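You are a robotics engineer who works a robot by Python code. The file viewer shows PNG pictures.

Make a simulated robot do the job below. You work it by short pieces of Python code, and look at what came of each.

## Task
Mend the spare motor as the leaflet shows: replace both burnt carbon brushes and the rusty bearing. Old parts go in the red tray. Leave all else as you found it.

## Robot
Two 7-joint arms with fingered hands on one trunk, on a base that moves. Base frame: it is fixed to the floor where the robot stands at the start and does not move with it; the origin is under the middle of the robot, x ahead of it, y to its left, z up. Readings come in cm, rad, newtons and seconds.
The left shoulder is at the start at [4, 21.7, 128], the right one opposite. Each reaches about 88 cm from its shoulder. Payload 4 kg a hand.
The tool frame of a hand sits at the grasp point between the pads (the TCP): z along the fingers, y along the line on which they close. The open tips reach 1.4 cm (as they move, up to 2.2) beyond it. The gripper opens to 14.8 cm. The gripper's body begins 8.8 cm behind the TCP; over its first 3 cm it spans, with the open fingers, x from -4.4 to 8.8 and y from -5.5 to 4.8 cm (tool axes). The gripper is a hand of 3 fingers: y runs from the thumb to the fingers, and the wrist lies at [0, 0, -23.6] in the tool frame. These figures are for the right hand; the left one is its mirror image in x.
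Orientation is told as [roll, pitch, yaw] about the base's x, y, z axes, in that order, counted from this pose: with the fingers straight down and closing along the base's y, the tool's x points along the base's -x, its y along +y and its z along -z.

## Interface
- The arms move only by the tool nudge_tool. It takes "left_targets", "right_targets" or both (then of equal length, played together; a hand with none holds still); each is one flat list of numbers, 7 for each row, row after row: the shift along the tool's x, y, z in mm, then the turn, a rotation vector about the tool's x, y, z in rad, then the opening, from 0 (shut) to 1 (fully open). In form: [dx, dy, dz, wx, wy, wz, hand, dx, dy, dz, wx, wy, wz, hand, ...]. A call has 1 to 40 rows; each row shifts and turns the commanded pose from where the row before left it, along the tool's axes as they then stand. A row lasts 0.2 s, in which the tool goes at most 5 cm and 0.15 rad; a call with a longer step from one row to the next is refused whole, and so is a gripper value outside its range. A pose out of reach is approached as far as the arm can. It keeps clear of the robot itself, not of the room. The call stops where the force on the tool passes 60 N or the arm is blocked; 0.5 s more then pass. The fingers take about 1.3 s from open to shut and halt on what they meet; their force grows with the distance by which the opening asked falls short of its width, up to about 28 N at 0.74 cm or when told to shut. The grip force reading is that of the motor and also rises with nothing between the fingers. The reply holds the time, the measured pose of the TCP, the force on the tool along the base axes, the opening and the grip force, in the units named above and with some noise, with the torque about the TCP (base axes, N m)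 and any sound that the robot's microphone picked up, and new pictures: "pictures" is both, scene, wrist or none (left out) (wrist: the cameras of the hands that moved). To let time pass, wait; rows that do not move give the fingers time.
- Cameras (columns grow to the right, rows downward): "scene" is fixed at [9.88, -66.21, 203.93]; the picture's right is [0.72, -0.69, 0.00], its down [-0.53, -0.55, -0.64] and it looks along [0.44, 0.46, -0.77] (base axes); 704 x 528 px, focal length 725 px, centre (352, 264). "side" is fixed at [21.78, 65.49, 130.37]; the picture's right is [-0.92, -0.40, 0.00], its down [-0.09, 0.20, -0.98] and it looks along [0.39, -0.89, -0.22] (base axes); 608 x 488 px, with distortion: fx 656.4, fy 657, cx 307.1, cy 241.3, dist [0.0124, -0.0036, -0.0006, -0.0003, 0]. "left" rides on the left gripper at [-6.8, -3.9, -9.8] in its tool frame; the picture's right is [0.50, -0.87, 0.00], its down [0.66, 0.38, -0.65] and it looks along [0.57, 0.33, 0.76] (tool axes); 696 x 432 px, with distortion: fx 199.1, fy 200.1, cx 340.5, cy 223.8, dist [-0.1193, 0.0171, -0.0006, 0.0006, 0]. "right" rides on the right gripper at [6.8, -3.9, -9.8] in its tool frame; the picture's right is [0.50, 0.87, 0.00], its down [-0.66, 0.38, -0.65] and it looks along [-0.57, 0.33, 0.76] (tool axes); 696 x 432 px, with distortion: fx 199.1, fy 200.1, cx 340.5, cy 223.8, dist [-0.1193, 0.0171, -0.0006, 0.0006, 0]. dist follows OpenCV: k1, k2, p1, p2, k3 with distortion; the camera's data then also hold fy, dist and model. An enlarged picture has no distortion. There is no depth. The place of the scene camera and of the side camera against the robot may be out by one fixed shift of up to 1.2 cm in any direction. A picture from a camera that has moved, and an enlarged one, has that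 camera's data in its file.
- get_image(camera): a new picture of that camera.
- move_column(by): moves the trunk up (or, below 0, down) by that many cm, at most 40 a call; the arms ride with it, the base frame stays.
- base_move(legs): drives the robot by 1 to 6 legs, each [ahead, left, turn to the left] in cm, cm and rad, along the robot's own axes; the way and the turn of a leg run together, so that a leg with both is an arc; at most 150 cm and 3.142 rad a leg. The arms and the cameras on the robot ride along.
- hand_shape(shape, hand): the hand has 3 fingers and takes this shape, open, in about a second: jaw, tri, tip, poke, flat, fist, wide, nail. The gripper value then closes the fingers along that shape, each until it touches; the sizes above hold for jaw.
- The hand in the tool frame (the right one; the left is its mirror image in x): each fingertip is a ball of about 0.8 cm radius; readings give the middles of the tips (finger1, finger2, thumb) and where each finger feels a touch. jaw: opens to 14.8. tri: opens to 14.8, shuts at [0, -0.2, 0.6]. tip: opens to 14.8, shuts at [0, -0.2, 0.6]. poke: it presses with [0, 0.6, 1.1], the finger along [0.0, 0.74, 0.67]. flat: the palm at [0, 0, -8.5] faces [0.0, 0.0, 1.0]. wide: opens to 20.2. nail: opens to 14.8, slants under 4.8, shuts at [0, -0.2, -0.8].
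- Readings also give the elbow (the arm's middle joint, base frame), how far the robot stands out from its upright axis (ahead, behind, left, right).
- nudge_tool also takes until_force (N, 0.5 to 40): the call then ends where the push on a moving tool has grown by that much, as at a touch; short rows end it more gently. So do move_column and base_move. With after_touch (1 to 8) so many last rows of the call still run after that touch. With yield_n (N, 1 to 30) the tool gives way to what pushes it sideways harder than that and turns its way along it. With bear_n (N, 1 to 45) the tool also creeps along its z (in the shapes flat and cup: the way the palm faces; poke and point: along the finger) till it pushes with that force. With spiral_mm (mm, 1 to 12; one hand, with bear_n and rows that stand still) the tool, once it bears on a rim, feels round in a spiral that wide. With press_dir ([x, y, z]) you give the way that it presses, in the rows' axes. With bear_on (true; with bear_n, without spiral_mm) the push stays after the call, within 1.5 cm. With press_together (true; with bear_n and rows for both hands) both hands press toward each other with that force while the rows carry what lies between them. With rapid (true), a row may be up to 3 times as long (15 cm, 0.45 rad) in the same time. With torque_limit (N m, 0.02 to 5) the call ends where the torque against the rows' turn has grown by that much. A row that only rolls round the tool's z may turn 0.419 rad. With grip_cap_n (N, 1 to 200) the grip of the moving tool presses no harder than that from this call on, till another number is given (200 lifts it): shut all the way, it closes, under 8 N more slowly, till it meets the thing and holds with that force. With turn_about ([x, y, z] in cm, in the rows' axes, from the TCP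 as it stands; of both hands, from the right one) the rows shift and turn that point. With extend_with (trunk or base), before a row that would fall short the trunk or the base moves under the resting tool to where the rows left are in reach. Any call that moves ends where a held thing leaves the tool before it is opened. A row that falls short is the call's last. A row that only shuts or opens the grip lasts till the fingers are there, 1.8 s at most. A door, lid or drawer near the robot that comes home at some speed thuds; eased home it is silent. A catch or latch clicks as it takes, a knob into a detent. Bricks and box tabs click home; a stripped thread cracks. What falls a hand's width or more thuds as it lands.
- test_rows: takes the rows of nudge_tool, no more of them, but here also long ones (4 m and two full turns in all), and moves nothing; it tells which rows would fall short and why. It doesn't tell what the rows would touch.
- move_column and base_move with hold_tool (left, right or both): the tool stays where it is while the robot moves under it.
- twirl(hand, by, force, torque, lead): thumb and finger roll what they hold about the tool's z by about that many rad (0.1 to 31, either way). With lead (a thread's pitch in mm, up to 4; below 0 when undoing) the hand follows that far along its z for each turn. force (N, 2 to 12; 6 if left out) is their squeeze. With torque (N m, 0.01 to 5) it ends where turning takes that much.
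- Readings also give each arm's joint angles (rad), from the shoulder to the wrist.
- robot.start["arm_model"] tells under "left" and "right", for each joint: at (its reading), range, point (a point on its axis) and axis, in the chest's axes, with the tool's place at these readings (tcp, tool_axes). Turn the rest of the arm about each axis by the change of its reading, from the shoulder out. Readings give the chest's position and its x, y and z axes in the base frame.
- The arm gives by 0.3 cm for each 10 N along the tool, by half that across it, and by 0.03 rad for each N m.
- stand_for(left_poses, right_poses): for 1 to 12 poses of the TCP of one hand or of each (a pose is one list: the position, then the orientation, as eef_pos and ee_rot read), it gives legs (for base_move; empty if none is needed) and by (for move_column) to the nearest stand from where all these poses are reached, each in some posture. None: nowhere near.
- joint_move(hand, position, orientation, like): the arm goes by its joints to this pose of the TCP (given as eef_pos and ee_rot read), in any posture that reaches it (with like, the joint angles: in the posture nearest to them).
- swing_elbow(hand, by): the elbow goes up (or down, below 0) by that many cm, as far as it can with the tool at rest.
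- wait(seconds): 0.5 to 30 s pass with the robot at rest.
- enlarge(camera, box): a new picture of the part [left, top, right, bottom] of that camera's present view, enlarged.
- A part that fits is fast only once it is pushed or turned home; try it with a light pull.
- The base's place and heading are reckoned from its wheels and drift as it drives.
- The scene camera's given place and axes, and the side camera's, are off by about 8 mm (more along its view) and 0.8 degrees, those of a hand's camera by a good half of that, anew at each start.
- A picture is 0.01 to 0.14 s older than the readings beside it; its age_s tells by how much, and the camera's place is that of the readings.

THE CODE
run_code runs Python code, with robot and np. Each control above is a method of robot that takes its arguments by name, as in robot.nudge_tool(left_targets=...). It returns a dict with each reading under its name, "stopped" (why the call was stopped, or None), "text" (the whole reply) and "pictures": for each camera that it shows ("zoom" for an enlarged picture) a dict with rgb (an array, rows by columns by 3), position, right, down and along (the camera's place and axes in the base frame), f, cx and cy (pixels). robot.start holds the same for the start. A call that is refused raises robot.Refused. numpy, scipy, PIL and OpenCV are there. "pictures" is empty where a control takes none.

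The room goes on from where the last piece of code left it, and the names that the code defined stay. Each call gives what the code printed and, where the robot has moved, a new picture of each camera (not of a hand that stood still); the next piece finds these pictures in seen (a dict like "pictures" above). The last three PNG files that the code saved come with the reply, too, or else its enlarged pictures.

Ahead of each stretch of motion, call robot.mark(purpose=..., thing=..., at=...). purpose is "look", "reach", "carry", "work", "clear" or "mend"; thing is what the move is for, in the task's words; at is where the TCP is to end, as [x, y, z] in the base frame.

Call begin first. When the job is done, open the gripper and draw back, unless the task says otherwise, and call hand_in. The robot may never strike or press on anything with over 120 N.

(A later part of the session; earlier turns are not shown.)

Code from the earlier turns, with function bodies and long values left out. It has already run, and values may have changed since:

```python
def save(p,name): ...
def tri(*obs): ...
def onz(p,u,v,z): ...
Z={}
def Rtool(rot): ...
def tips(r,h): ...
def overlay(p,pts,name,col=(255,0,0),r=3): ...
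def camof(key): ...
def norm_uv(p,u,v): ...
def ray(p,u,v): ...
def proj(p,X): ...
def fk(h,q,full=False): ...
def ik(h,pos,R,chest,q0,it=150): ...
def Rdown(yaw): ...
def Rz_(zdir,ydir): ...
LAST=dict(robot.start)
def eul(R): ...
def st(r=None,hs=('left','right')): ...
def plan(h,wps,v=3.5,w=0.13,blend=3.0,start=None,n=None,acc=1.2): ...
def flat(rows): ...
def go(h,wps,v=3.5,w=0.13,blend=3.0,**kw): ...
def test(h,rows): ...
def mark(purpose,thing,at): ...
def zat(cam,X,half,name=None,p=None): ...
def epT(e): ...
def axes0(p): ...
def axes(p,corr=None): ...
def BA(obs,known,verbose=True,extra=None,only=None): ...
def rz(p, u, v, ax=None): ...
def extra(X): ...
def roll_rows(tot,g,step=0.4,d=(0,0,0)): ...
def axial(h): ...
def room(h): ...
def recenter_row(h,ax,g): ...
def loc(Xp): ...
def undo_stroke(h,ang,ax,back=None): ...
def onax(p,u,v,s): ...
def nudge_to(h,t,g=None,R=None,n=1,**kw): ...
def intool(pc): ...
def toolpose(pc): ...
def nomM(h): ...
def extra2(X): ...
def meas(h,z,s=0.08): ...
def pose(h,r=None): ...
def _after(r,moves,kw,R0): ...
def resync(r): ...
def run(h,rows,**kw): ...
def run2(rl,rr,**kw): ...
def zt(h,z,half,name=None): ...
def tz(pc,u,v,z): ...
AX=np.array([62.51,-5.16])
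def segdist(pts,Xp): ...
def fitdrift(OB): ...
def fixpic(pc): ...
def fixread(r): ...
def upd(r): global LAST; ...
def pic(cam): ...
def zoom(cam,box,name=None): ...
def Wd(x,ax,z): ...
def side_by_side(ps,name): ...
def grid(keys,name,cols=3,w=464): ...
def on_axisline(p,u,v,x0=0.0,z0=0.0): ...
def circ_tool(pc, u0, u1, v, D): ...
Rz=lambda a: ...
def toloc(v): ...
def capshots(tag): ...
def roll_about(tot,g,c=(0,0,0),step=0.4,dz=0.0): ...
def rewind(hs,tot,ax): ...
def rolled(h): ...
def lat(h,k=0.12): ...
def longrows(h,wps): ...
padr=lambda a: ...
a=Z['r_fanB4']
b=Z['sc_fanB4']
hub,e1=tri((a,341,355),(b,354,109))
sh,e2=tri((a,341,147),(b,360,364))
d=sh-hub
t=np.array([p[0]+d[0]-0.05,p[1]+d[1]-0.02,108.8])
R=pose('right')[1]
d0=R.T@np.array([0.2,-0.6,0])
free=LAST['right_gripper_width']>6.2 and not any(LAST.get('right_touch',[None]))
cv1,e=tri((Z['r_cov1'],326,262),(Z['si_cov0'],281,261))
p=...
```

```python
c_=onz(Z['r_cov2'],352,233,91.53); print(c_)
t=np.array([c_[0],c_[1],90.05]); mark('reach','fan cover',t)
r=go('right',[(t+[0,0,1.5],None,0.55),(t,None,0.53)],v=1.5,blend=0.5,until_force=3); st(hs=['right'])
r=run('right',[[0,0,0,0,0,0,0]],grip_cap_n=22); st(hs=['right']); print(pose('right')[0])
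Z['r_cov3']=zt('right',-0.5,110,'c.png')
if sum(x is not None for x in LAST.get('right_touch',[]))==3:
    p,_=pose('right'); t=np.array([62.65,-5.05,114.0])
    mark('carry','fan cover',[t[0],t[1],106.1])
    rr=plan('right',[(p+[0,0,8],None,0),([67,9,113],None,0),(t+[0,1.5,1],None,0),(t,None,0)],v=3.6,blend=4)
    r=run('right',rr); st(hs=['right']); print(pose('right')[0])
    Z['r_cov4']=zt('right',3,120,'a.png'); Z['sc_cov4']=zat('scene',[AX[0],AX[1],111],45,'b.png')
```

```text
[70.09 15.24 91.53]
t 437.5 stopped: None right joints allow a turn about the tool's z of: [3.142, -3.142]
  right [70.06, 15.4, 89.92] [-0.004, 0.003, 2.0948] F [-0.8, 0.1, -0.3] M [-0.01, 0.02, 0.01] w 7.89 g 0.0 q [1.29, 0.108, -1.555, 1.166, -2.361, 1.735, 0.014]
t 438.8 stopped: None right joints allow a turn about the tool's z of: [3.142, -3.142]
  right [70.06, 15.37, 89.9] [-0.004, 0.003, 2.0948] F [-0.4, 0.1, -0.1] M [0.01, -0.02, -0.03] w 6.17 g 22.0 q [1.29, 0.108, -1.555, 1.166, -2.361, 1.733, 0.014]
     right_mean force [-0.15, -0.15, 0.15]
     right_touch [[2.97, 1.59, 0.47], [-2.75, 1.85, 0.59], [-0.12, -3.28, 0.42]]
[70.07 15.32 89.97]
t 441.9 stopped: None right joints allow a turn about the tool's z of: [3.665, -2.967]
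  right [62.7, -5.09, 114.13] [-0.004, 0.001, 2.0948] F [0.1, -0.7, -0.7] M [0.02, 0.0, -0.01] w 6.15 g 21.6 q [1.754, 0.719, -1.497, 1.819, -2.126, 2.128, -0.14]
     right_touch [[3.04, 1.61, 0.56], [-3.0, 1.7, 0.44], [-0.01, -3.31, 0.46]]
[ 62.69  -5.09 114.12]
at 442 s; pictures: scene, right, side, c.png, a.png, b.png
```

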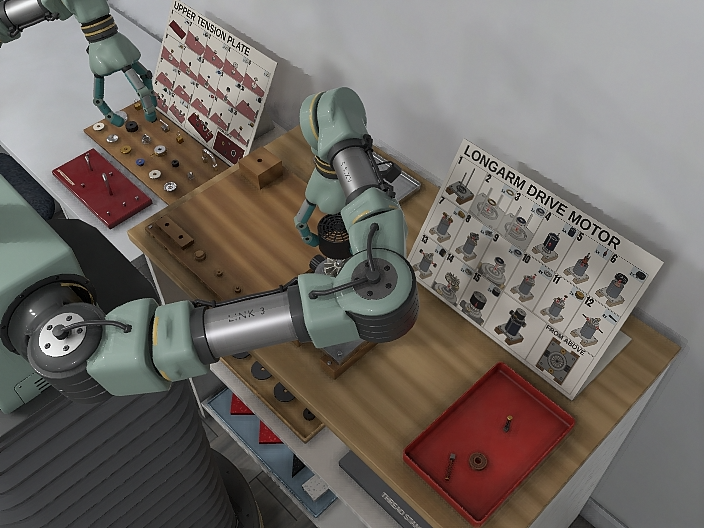

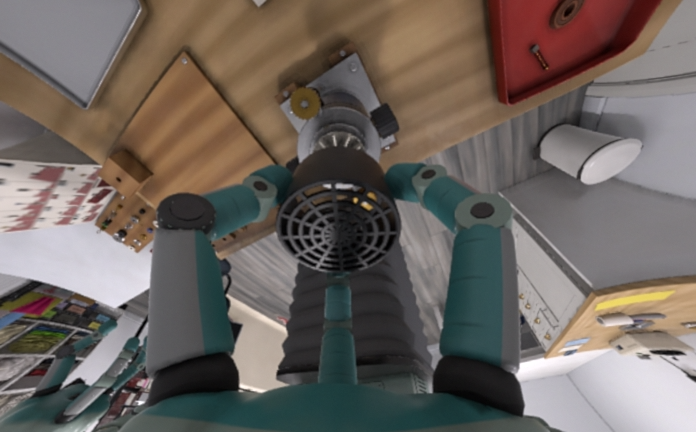

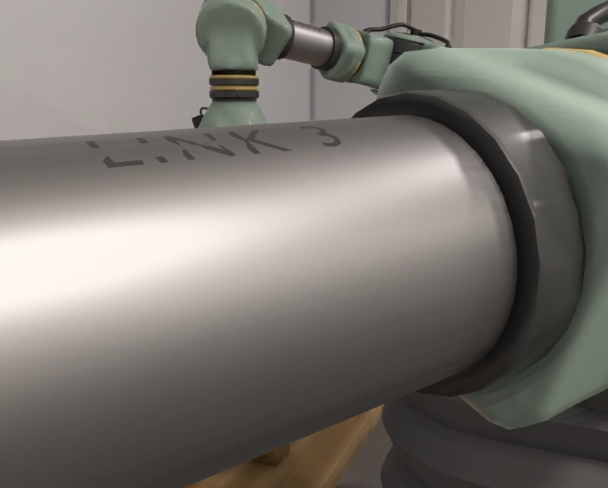

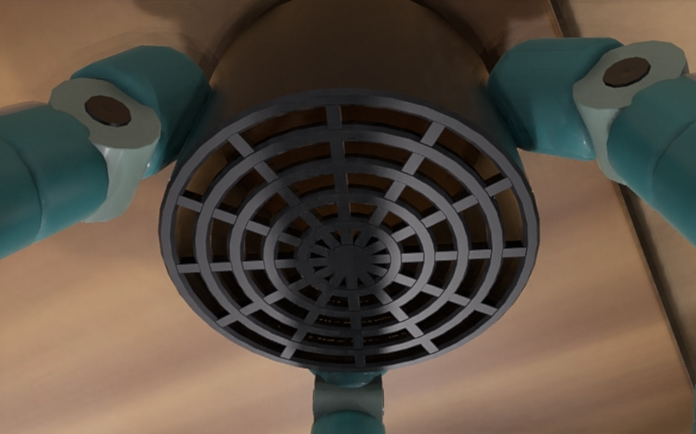

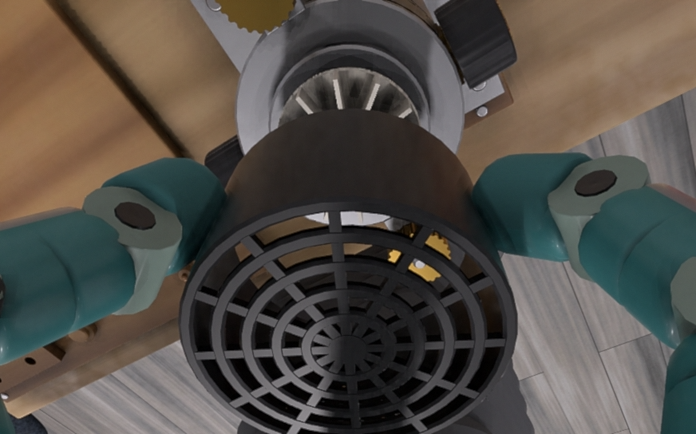

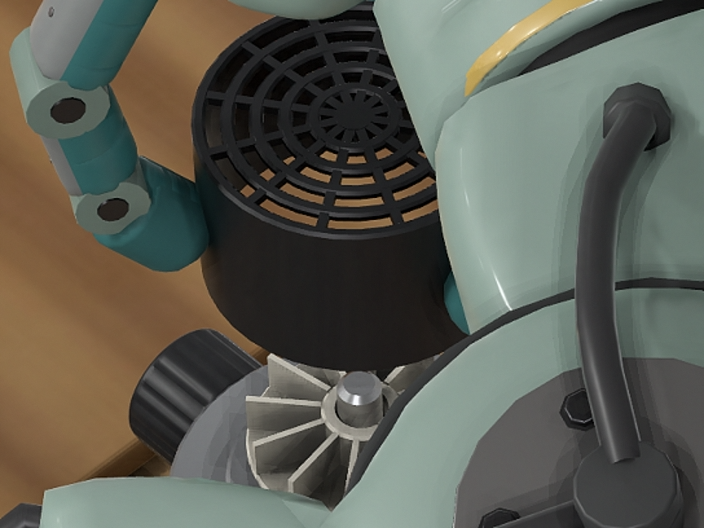

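```python
a=Z['r_cov4']; b=Z['sc_cov4']
cc,e=tri((a,348,354),(b,354,115)); p,R=pose('right'); print(cc,e,cc-p)
print('orig cover top',onz(Z['sc_cap'],267,146,107.58),'shaft',onz(b,359,386,106.82))
# the hand reading that centred the fan: (62.72,-5.06) with the hub at (-0.04,+0.07) from the TCP
t=np.array([62.66-(cc-p)[0],-4.99-(cc-p)[1],107.0]); print(t)
mark('carry','fan cover',[t[0],t[1],106.0])
r=go('right',[(t+[0,0,4],None,0),(t,None,0)],v=1.5,blend=1,until_force=4); st(hs=['right']); print(pose('right')[0])
Z['r_cov5']=zt('right',2,110,'a.png'); Z['sc_cov5']=zoom('scene',[310,240,390,310]); side_by_side([Z['sc_cap'],Z['sc_cov5']],'b.png')
```

```text
[ 62.64  -5.12 115.79] [0.14, 0.14] [-0.12 -0.05  1.67]
orig cover top [ 62.52  -5.15 107.58] shaft [ 62.61  -5.07 106.82]
[ 62.78  -4.94 107.  ]
t 445.2 stopped: None right joints allow a turn about the tool's z of: [3.491, -2.967]
  right [62.8, -5.03, 106.93] [-0.004, 0.003, 2.0948] F [-0.5, -1.0, -0.3] M [0.0, -0.01, -0.02] w 6.15 g 22.3 q [1.607, 0.735, -1.515, 1.864, -2.192, 2.004, -0.056]
     right_touch [[2.96, 1.6, 0.45], [-2.96, 1.68, 0.58], [-0.08, -3.28, 0.51]]
[ 62.79  -4.98 106.97]
at 445 s; pictures: scene, right, side, a.png, b.png
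```

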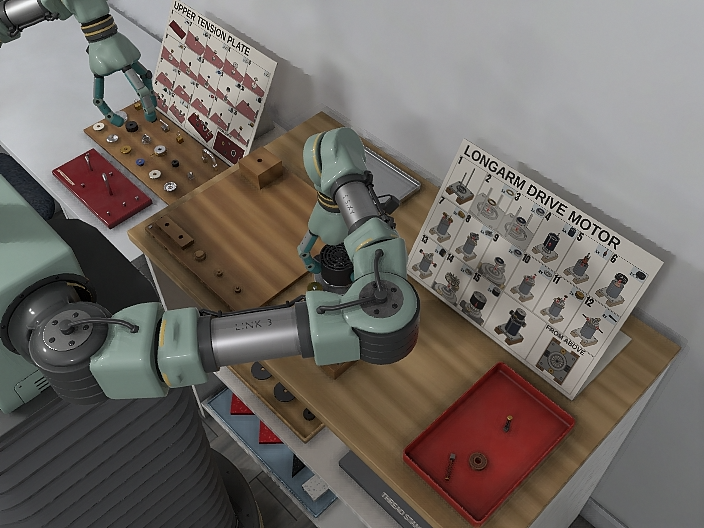

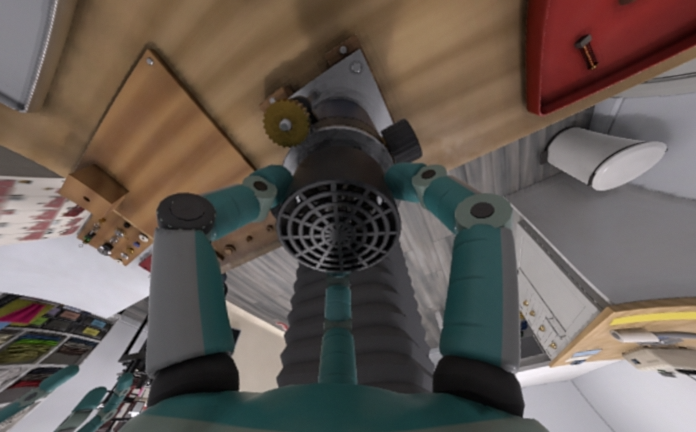

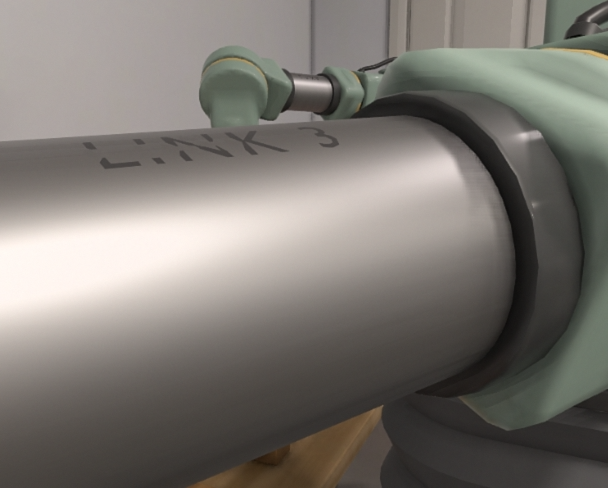

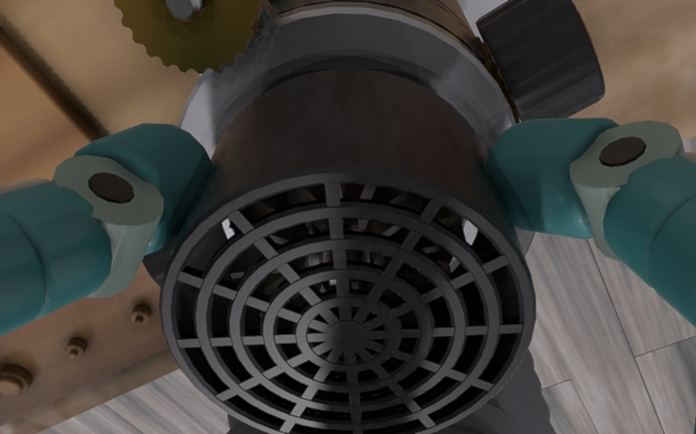

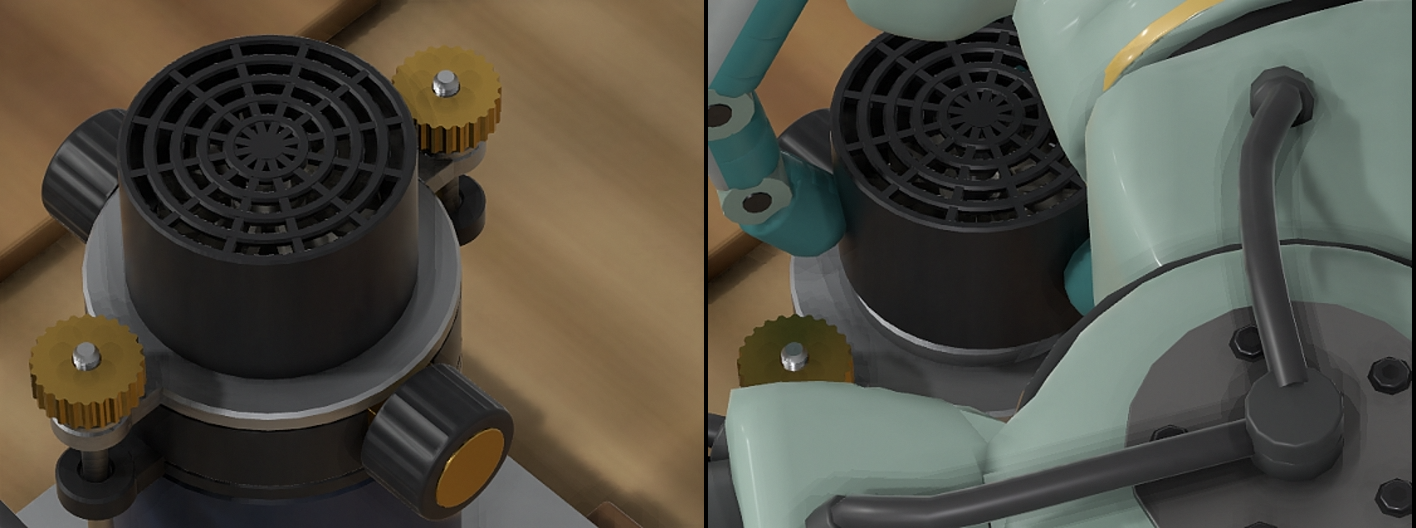

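```python
print(onz(Z['sc_cov5'],979-708,113,108.64))
mark('work','fan cover',[62.7,-4.97,105.9])
R=pose('right')[1]; d0=R.T@np.array([-1.0,0.2,0])
r=run('right',[[d0[0],d0[1],1,0,0,0,0]]+[[0,0,2,0,0,0,0]]*6,until_force=5); st(hs=['right']); print(pose('right')[0])
Z['sc_cov6']=zoom('scene',[310,240,390,310]); side_by_side([Z['sc_cap'],Z['sc_cov6']],'b.png'); Z['r_cov6']=zt('right',2,110,'a.png')
```

```text
[ 62.66  -5.18 108.64]
t 447.2 stopped: None right joints allow a turn about the tool's z of: [3.491, -3.142] heard: snap
  right [62.73, -4.77, 105.96] [-0.007, 0.002, 2.0928] F [-0.1, 0.6, 4.7] M [0.05, -0.03, -0.08] w 5.72 g 22.3 q [1.581, 0.737, -1.517, 1.873, -2.204, 1.981, -0.038]
     right_touch [[2.89, 1.69, 0.5], [-2.89, 1.64, 0.44], [0.05, -3.37, 0.43]]
[ 62.73  -4.77 105.96]
at 447 s; pictures: scene, right, side, b.png, a.png
```

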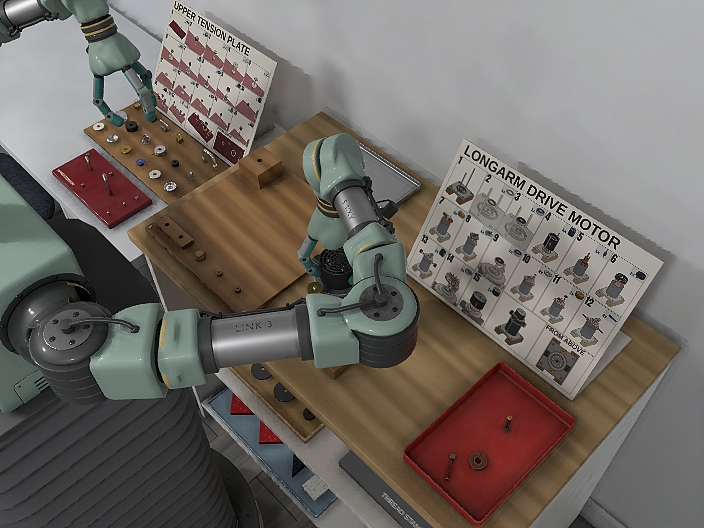

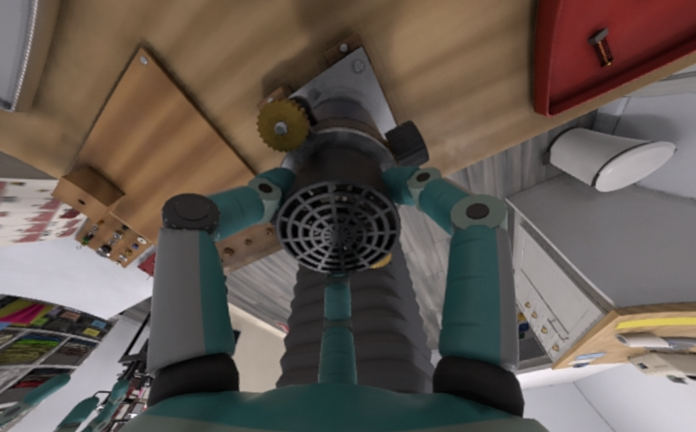

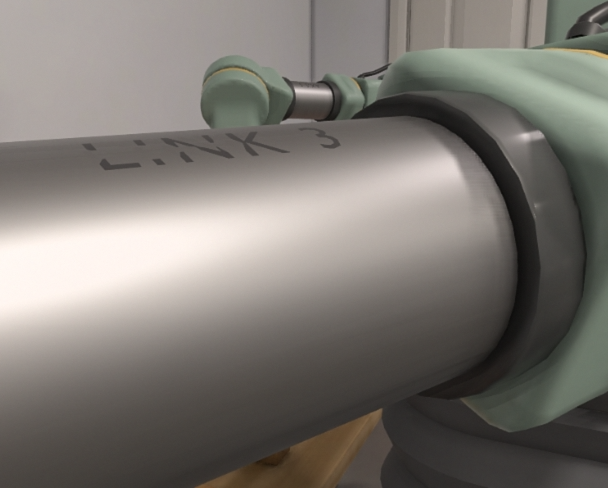

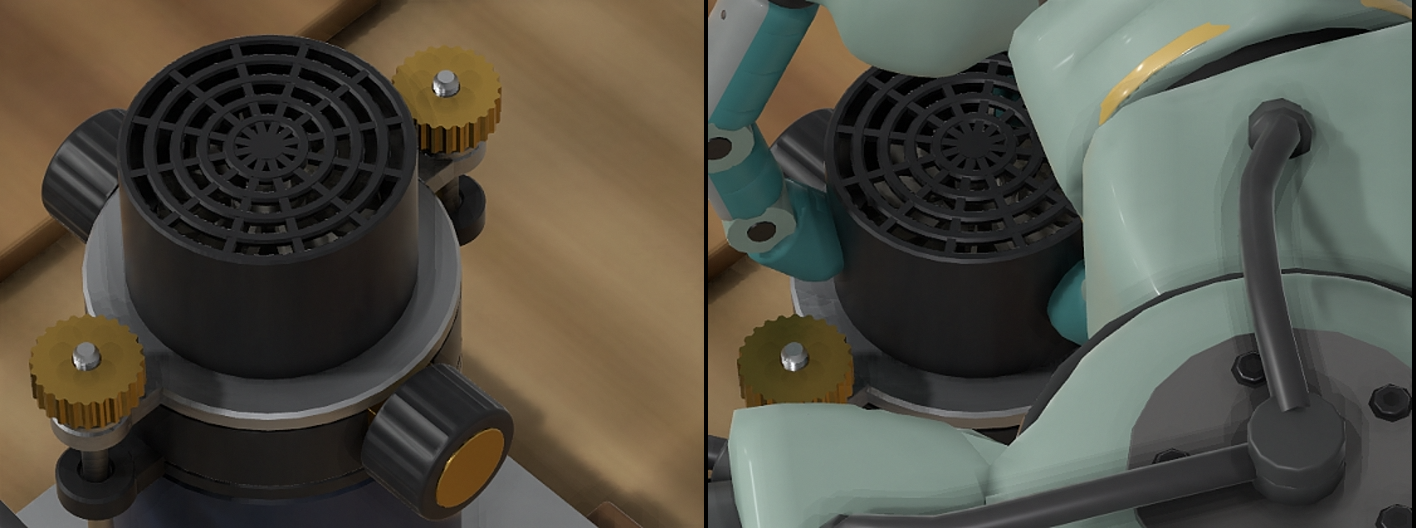

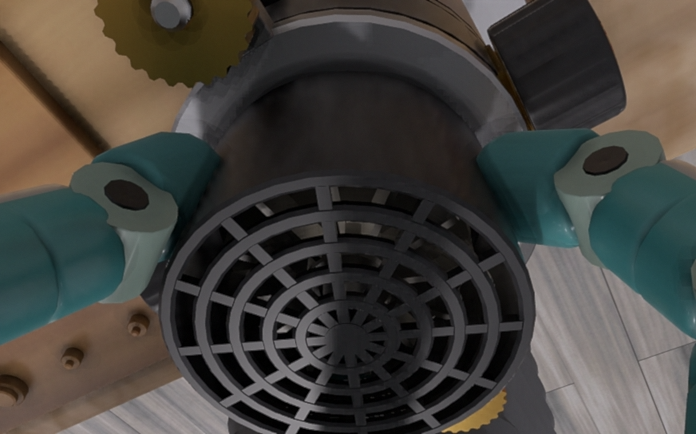

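```python
mark('clear','fan cover',[54,-30,116])
r=run('right',[[0,0,0,0,0,0,0.56]]); st(hs=['right'])
free=LAST['right_gripper_width']>7.8 and not any(LAST.get('right_touch',[None]))
p,R=pose('right')
rr=plan('right',[(p+[0,0,8],None,0.56),([54,-30,116],None,0.56)],v=3.6,blend=3)
tt=robot.test_rows(right_targets=flat(rr))['text']; print(free,tt)
if free and 'every row is in reach' in tt:
    r=run('right',rr); st()
    Z['sc_end']=zoom('scene',[310,240,390,310]); side_by_side([Z['sc_cap'],Z['sc_end']],'b.png')
    Z['r_end']=zat('right',[AX[0],AX[1],103],50,'a.png'); Z['l_end']=zat('left',[AX[0],AX[1],103],28,'c.png')
```

```text
t 449.3 stopped: None right joints allow a turn about the tool's z of: [3.491, -3.142]
  right [62.61, -4.96, 105.93] [-0.006, 0.002, 2.0928] F [0.3, 0.1, -0.2] M [0.02, 0.02, 0.0] w 8.19 g 0.0 q [1.581, 0.738, -1.517, 1.874, -2.204, 1.983, -0.038]
     right_mean force [-0.15, 0.74, 0.79]
True every row is in reach
right fingertips at the last pose, as now bent (base frame): [[54.0, -35.3, 115.3], [49.8, -27.9, 115.3], [58.3, -28.0, 115.3]]
t 452.4 stopped: None right joints allow a turn about the tool's z of: [4.189, -2.269]
  left [57.28, 44.92, 113.96] [0.204, 0.343, 2.1318] F [-0.4, 0.0, 0.3] M [0.0, -0.02, 0.03] w 6.63 g 0.1 q [1.417, 1.171, -1.082, 1.908, -1.888, 2.004, 0.653]
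  right [53.93, -30.24, 115.8] [0.0, 0.003, 2.0938] F [-0.6, 0.1, 0.2] M [0.0, -0.01, -0.01] w 8.2 g 0.2 q [2.009, 1.335, -1.702, 1.866, -2.227, 2.295, -0.815]
at 452 s; pictures: scene, right, side, b.png, a.png, c.png
```

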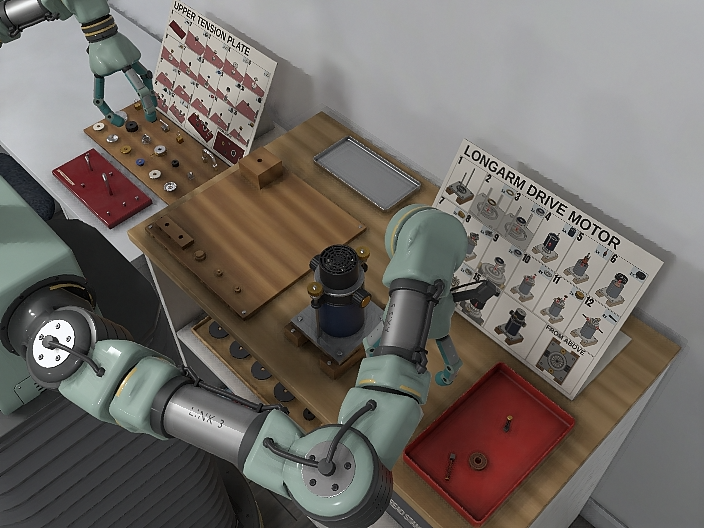

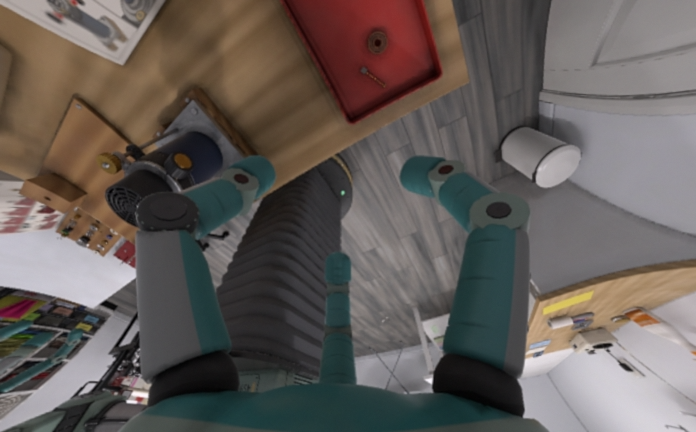

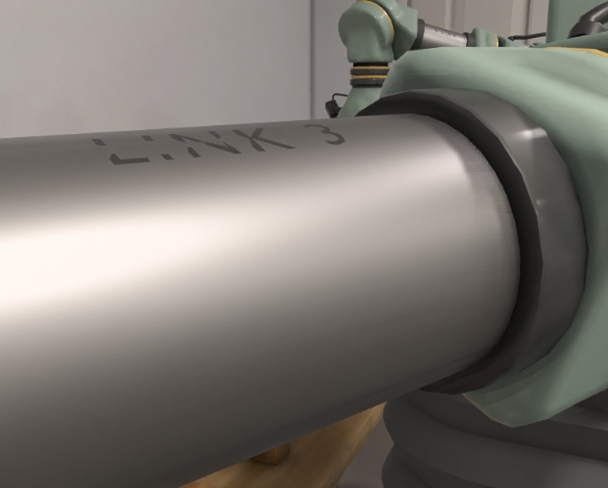

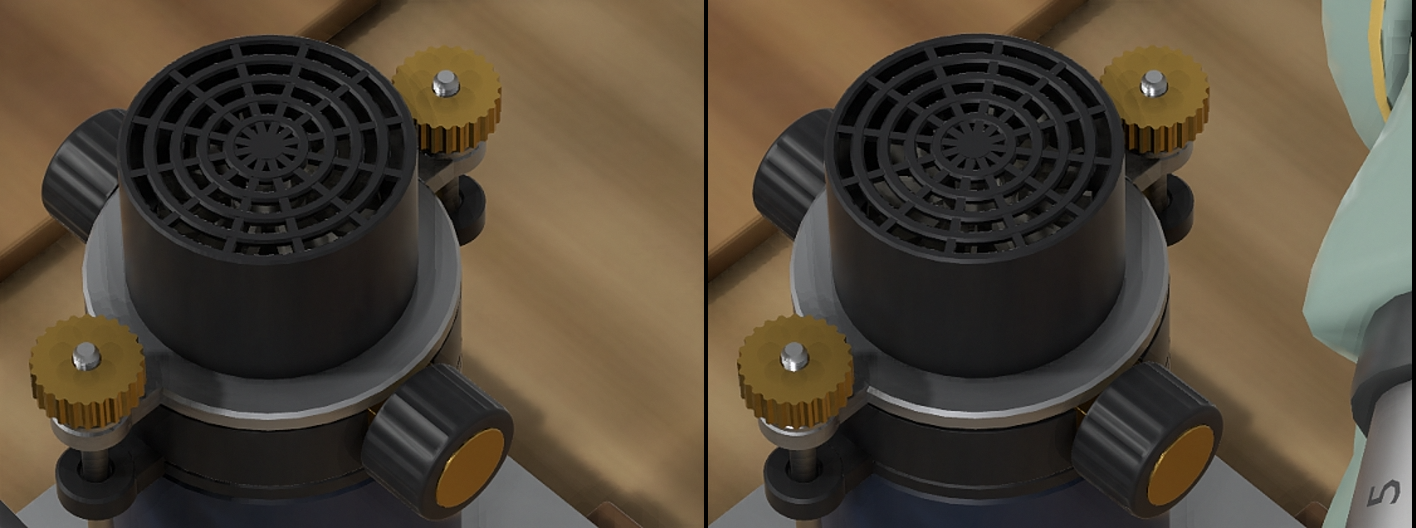

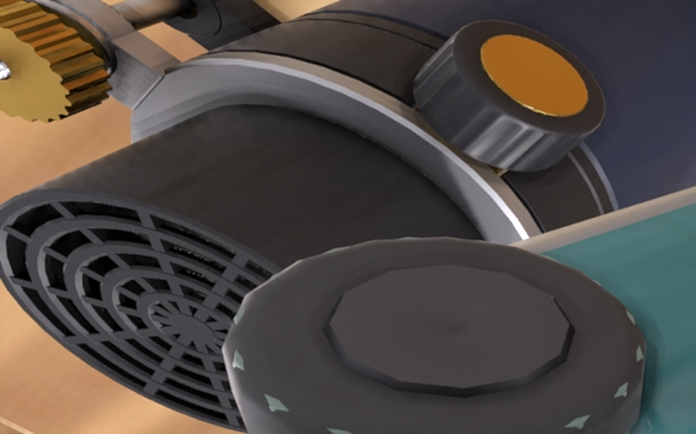

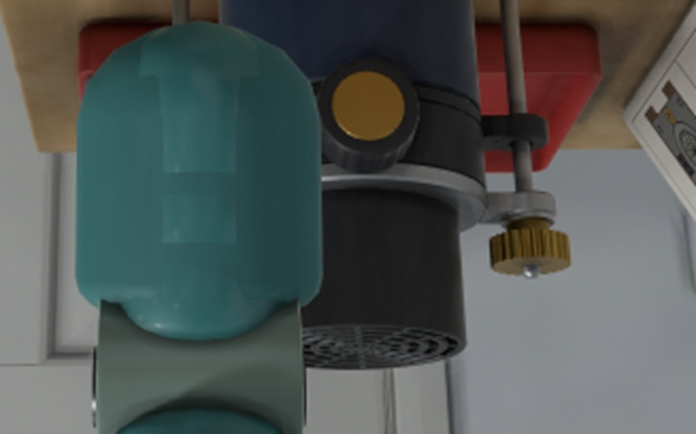

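```python
s0=robot.start['pictures']['scene']; s1=pic('scene')
side_by_side([s0,s1],'a.png'); zoom('scene',[400,355,590,497],'b.png')
```

```text
at 452 s; pictures: a.png, b.png
```

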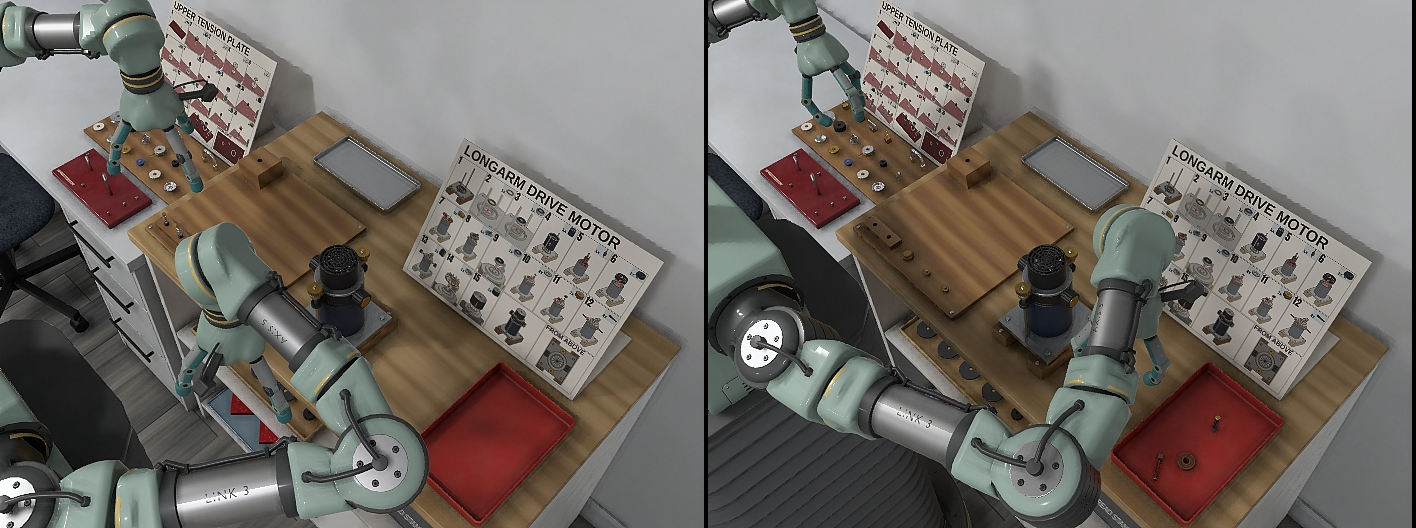

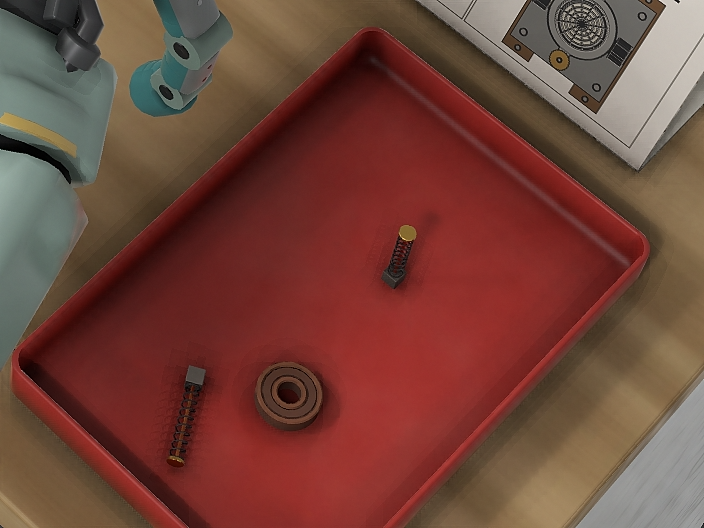

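Request:
hand_in()

```text
Handed in.
```

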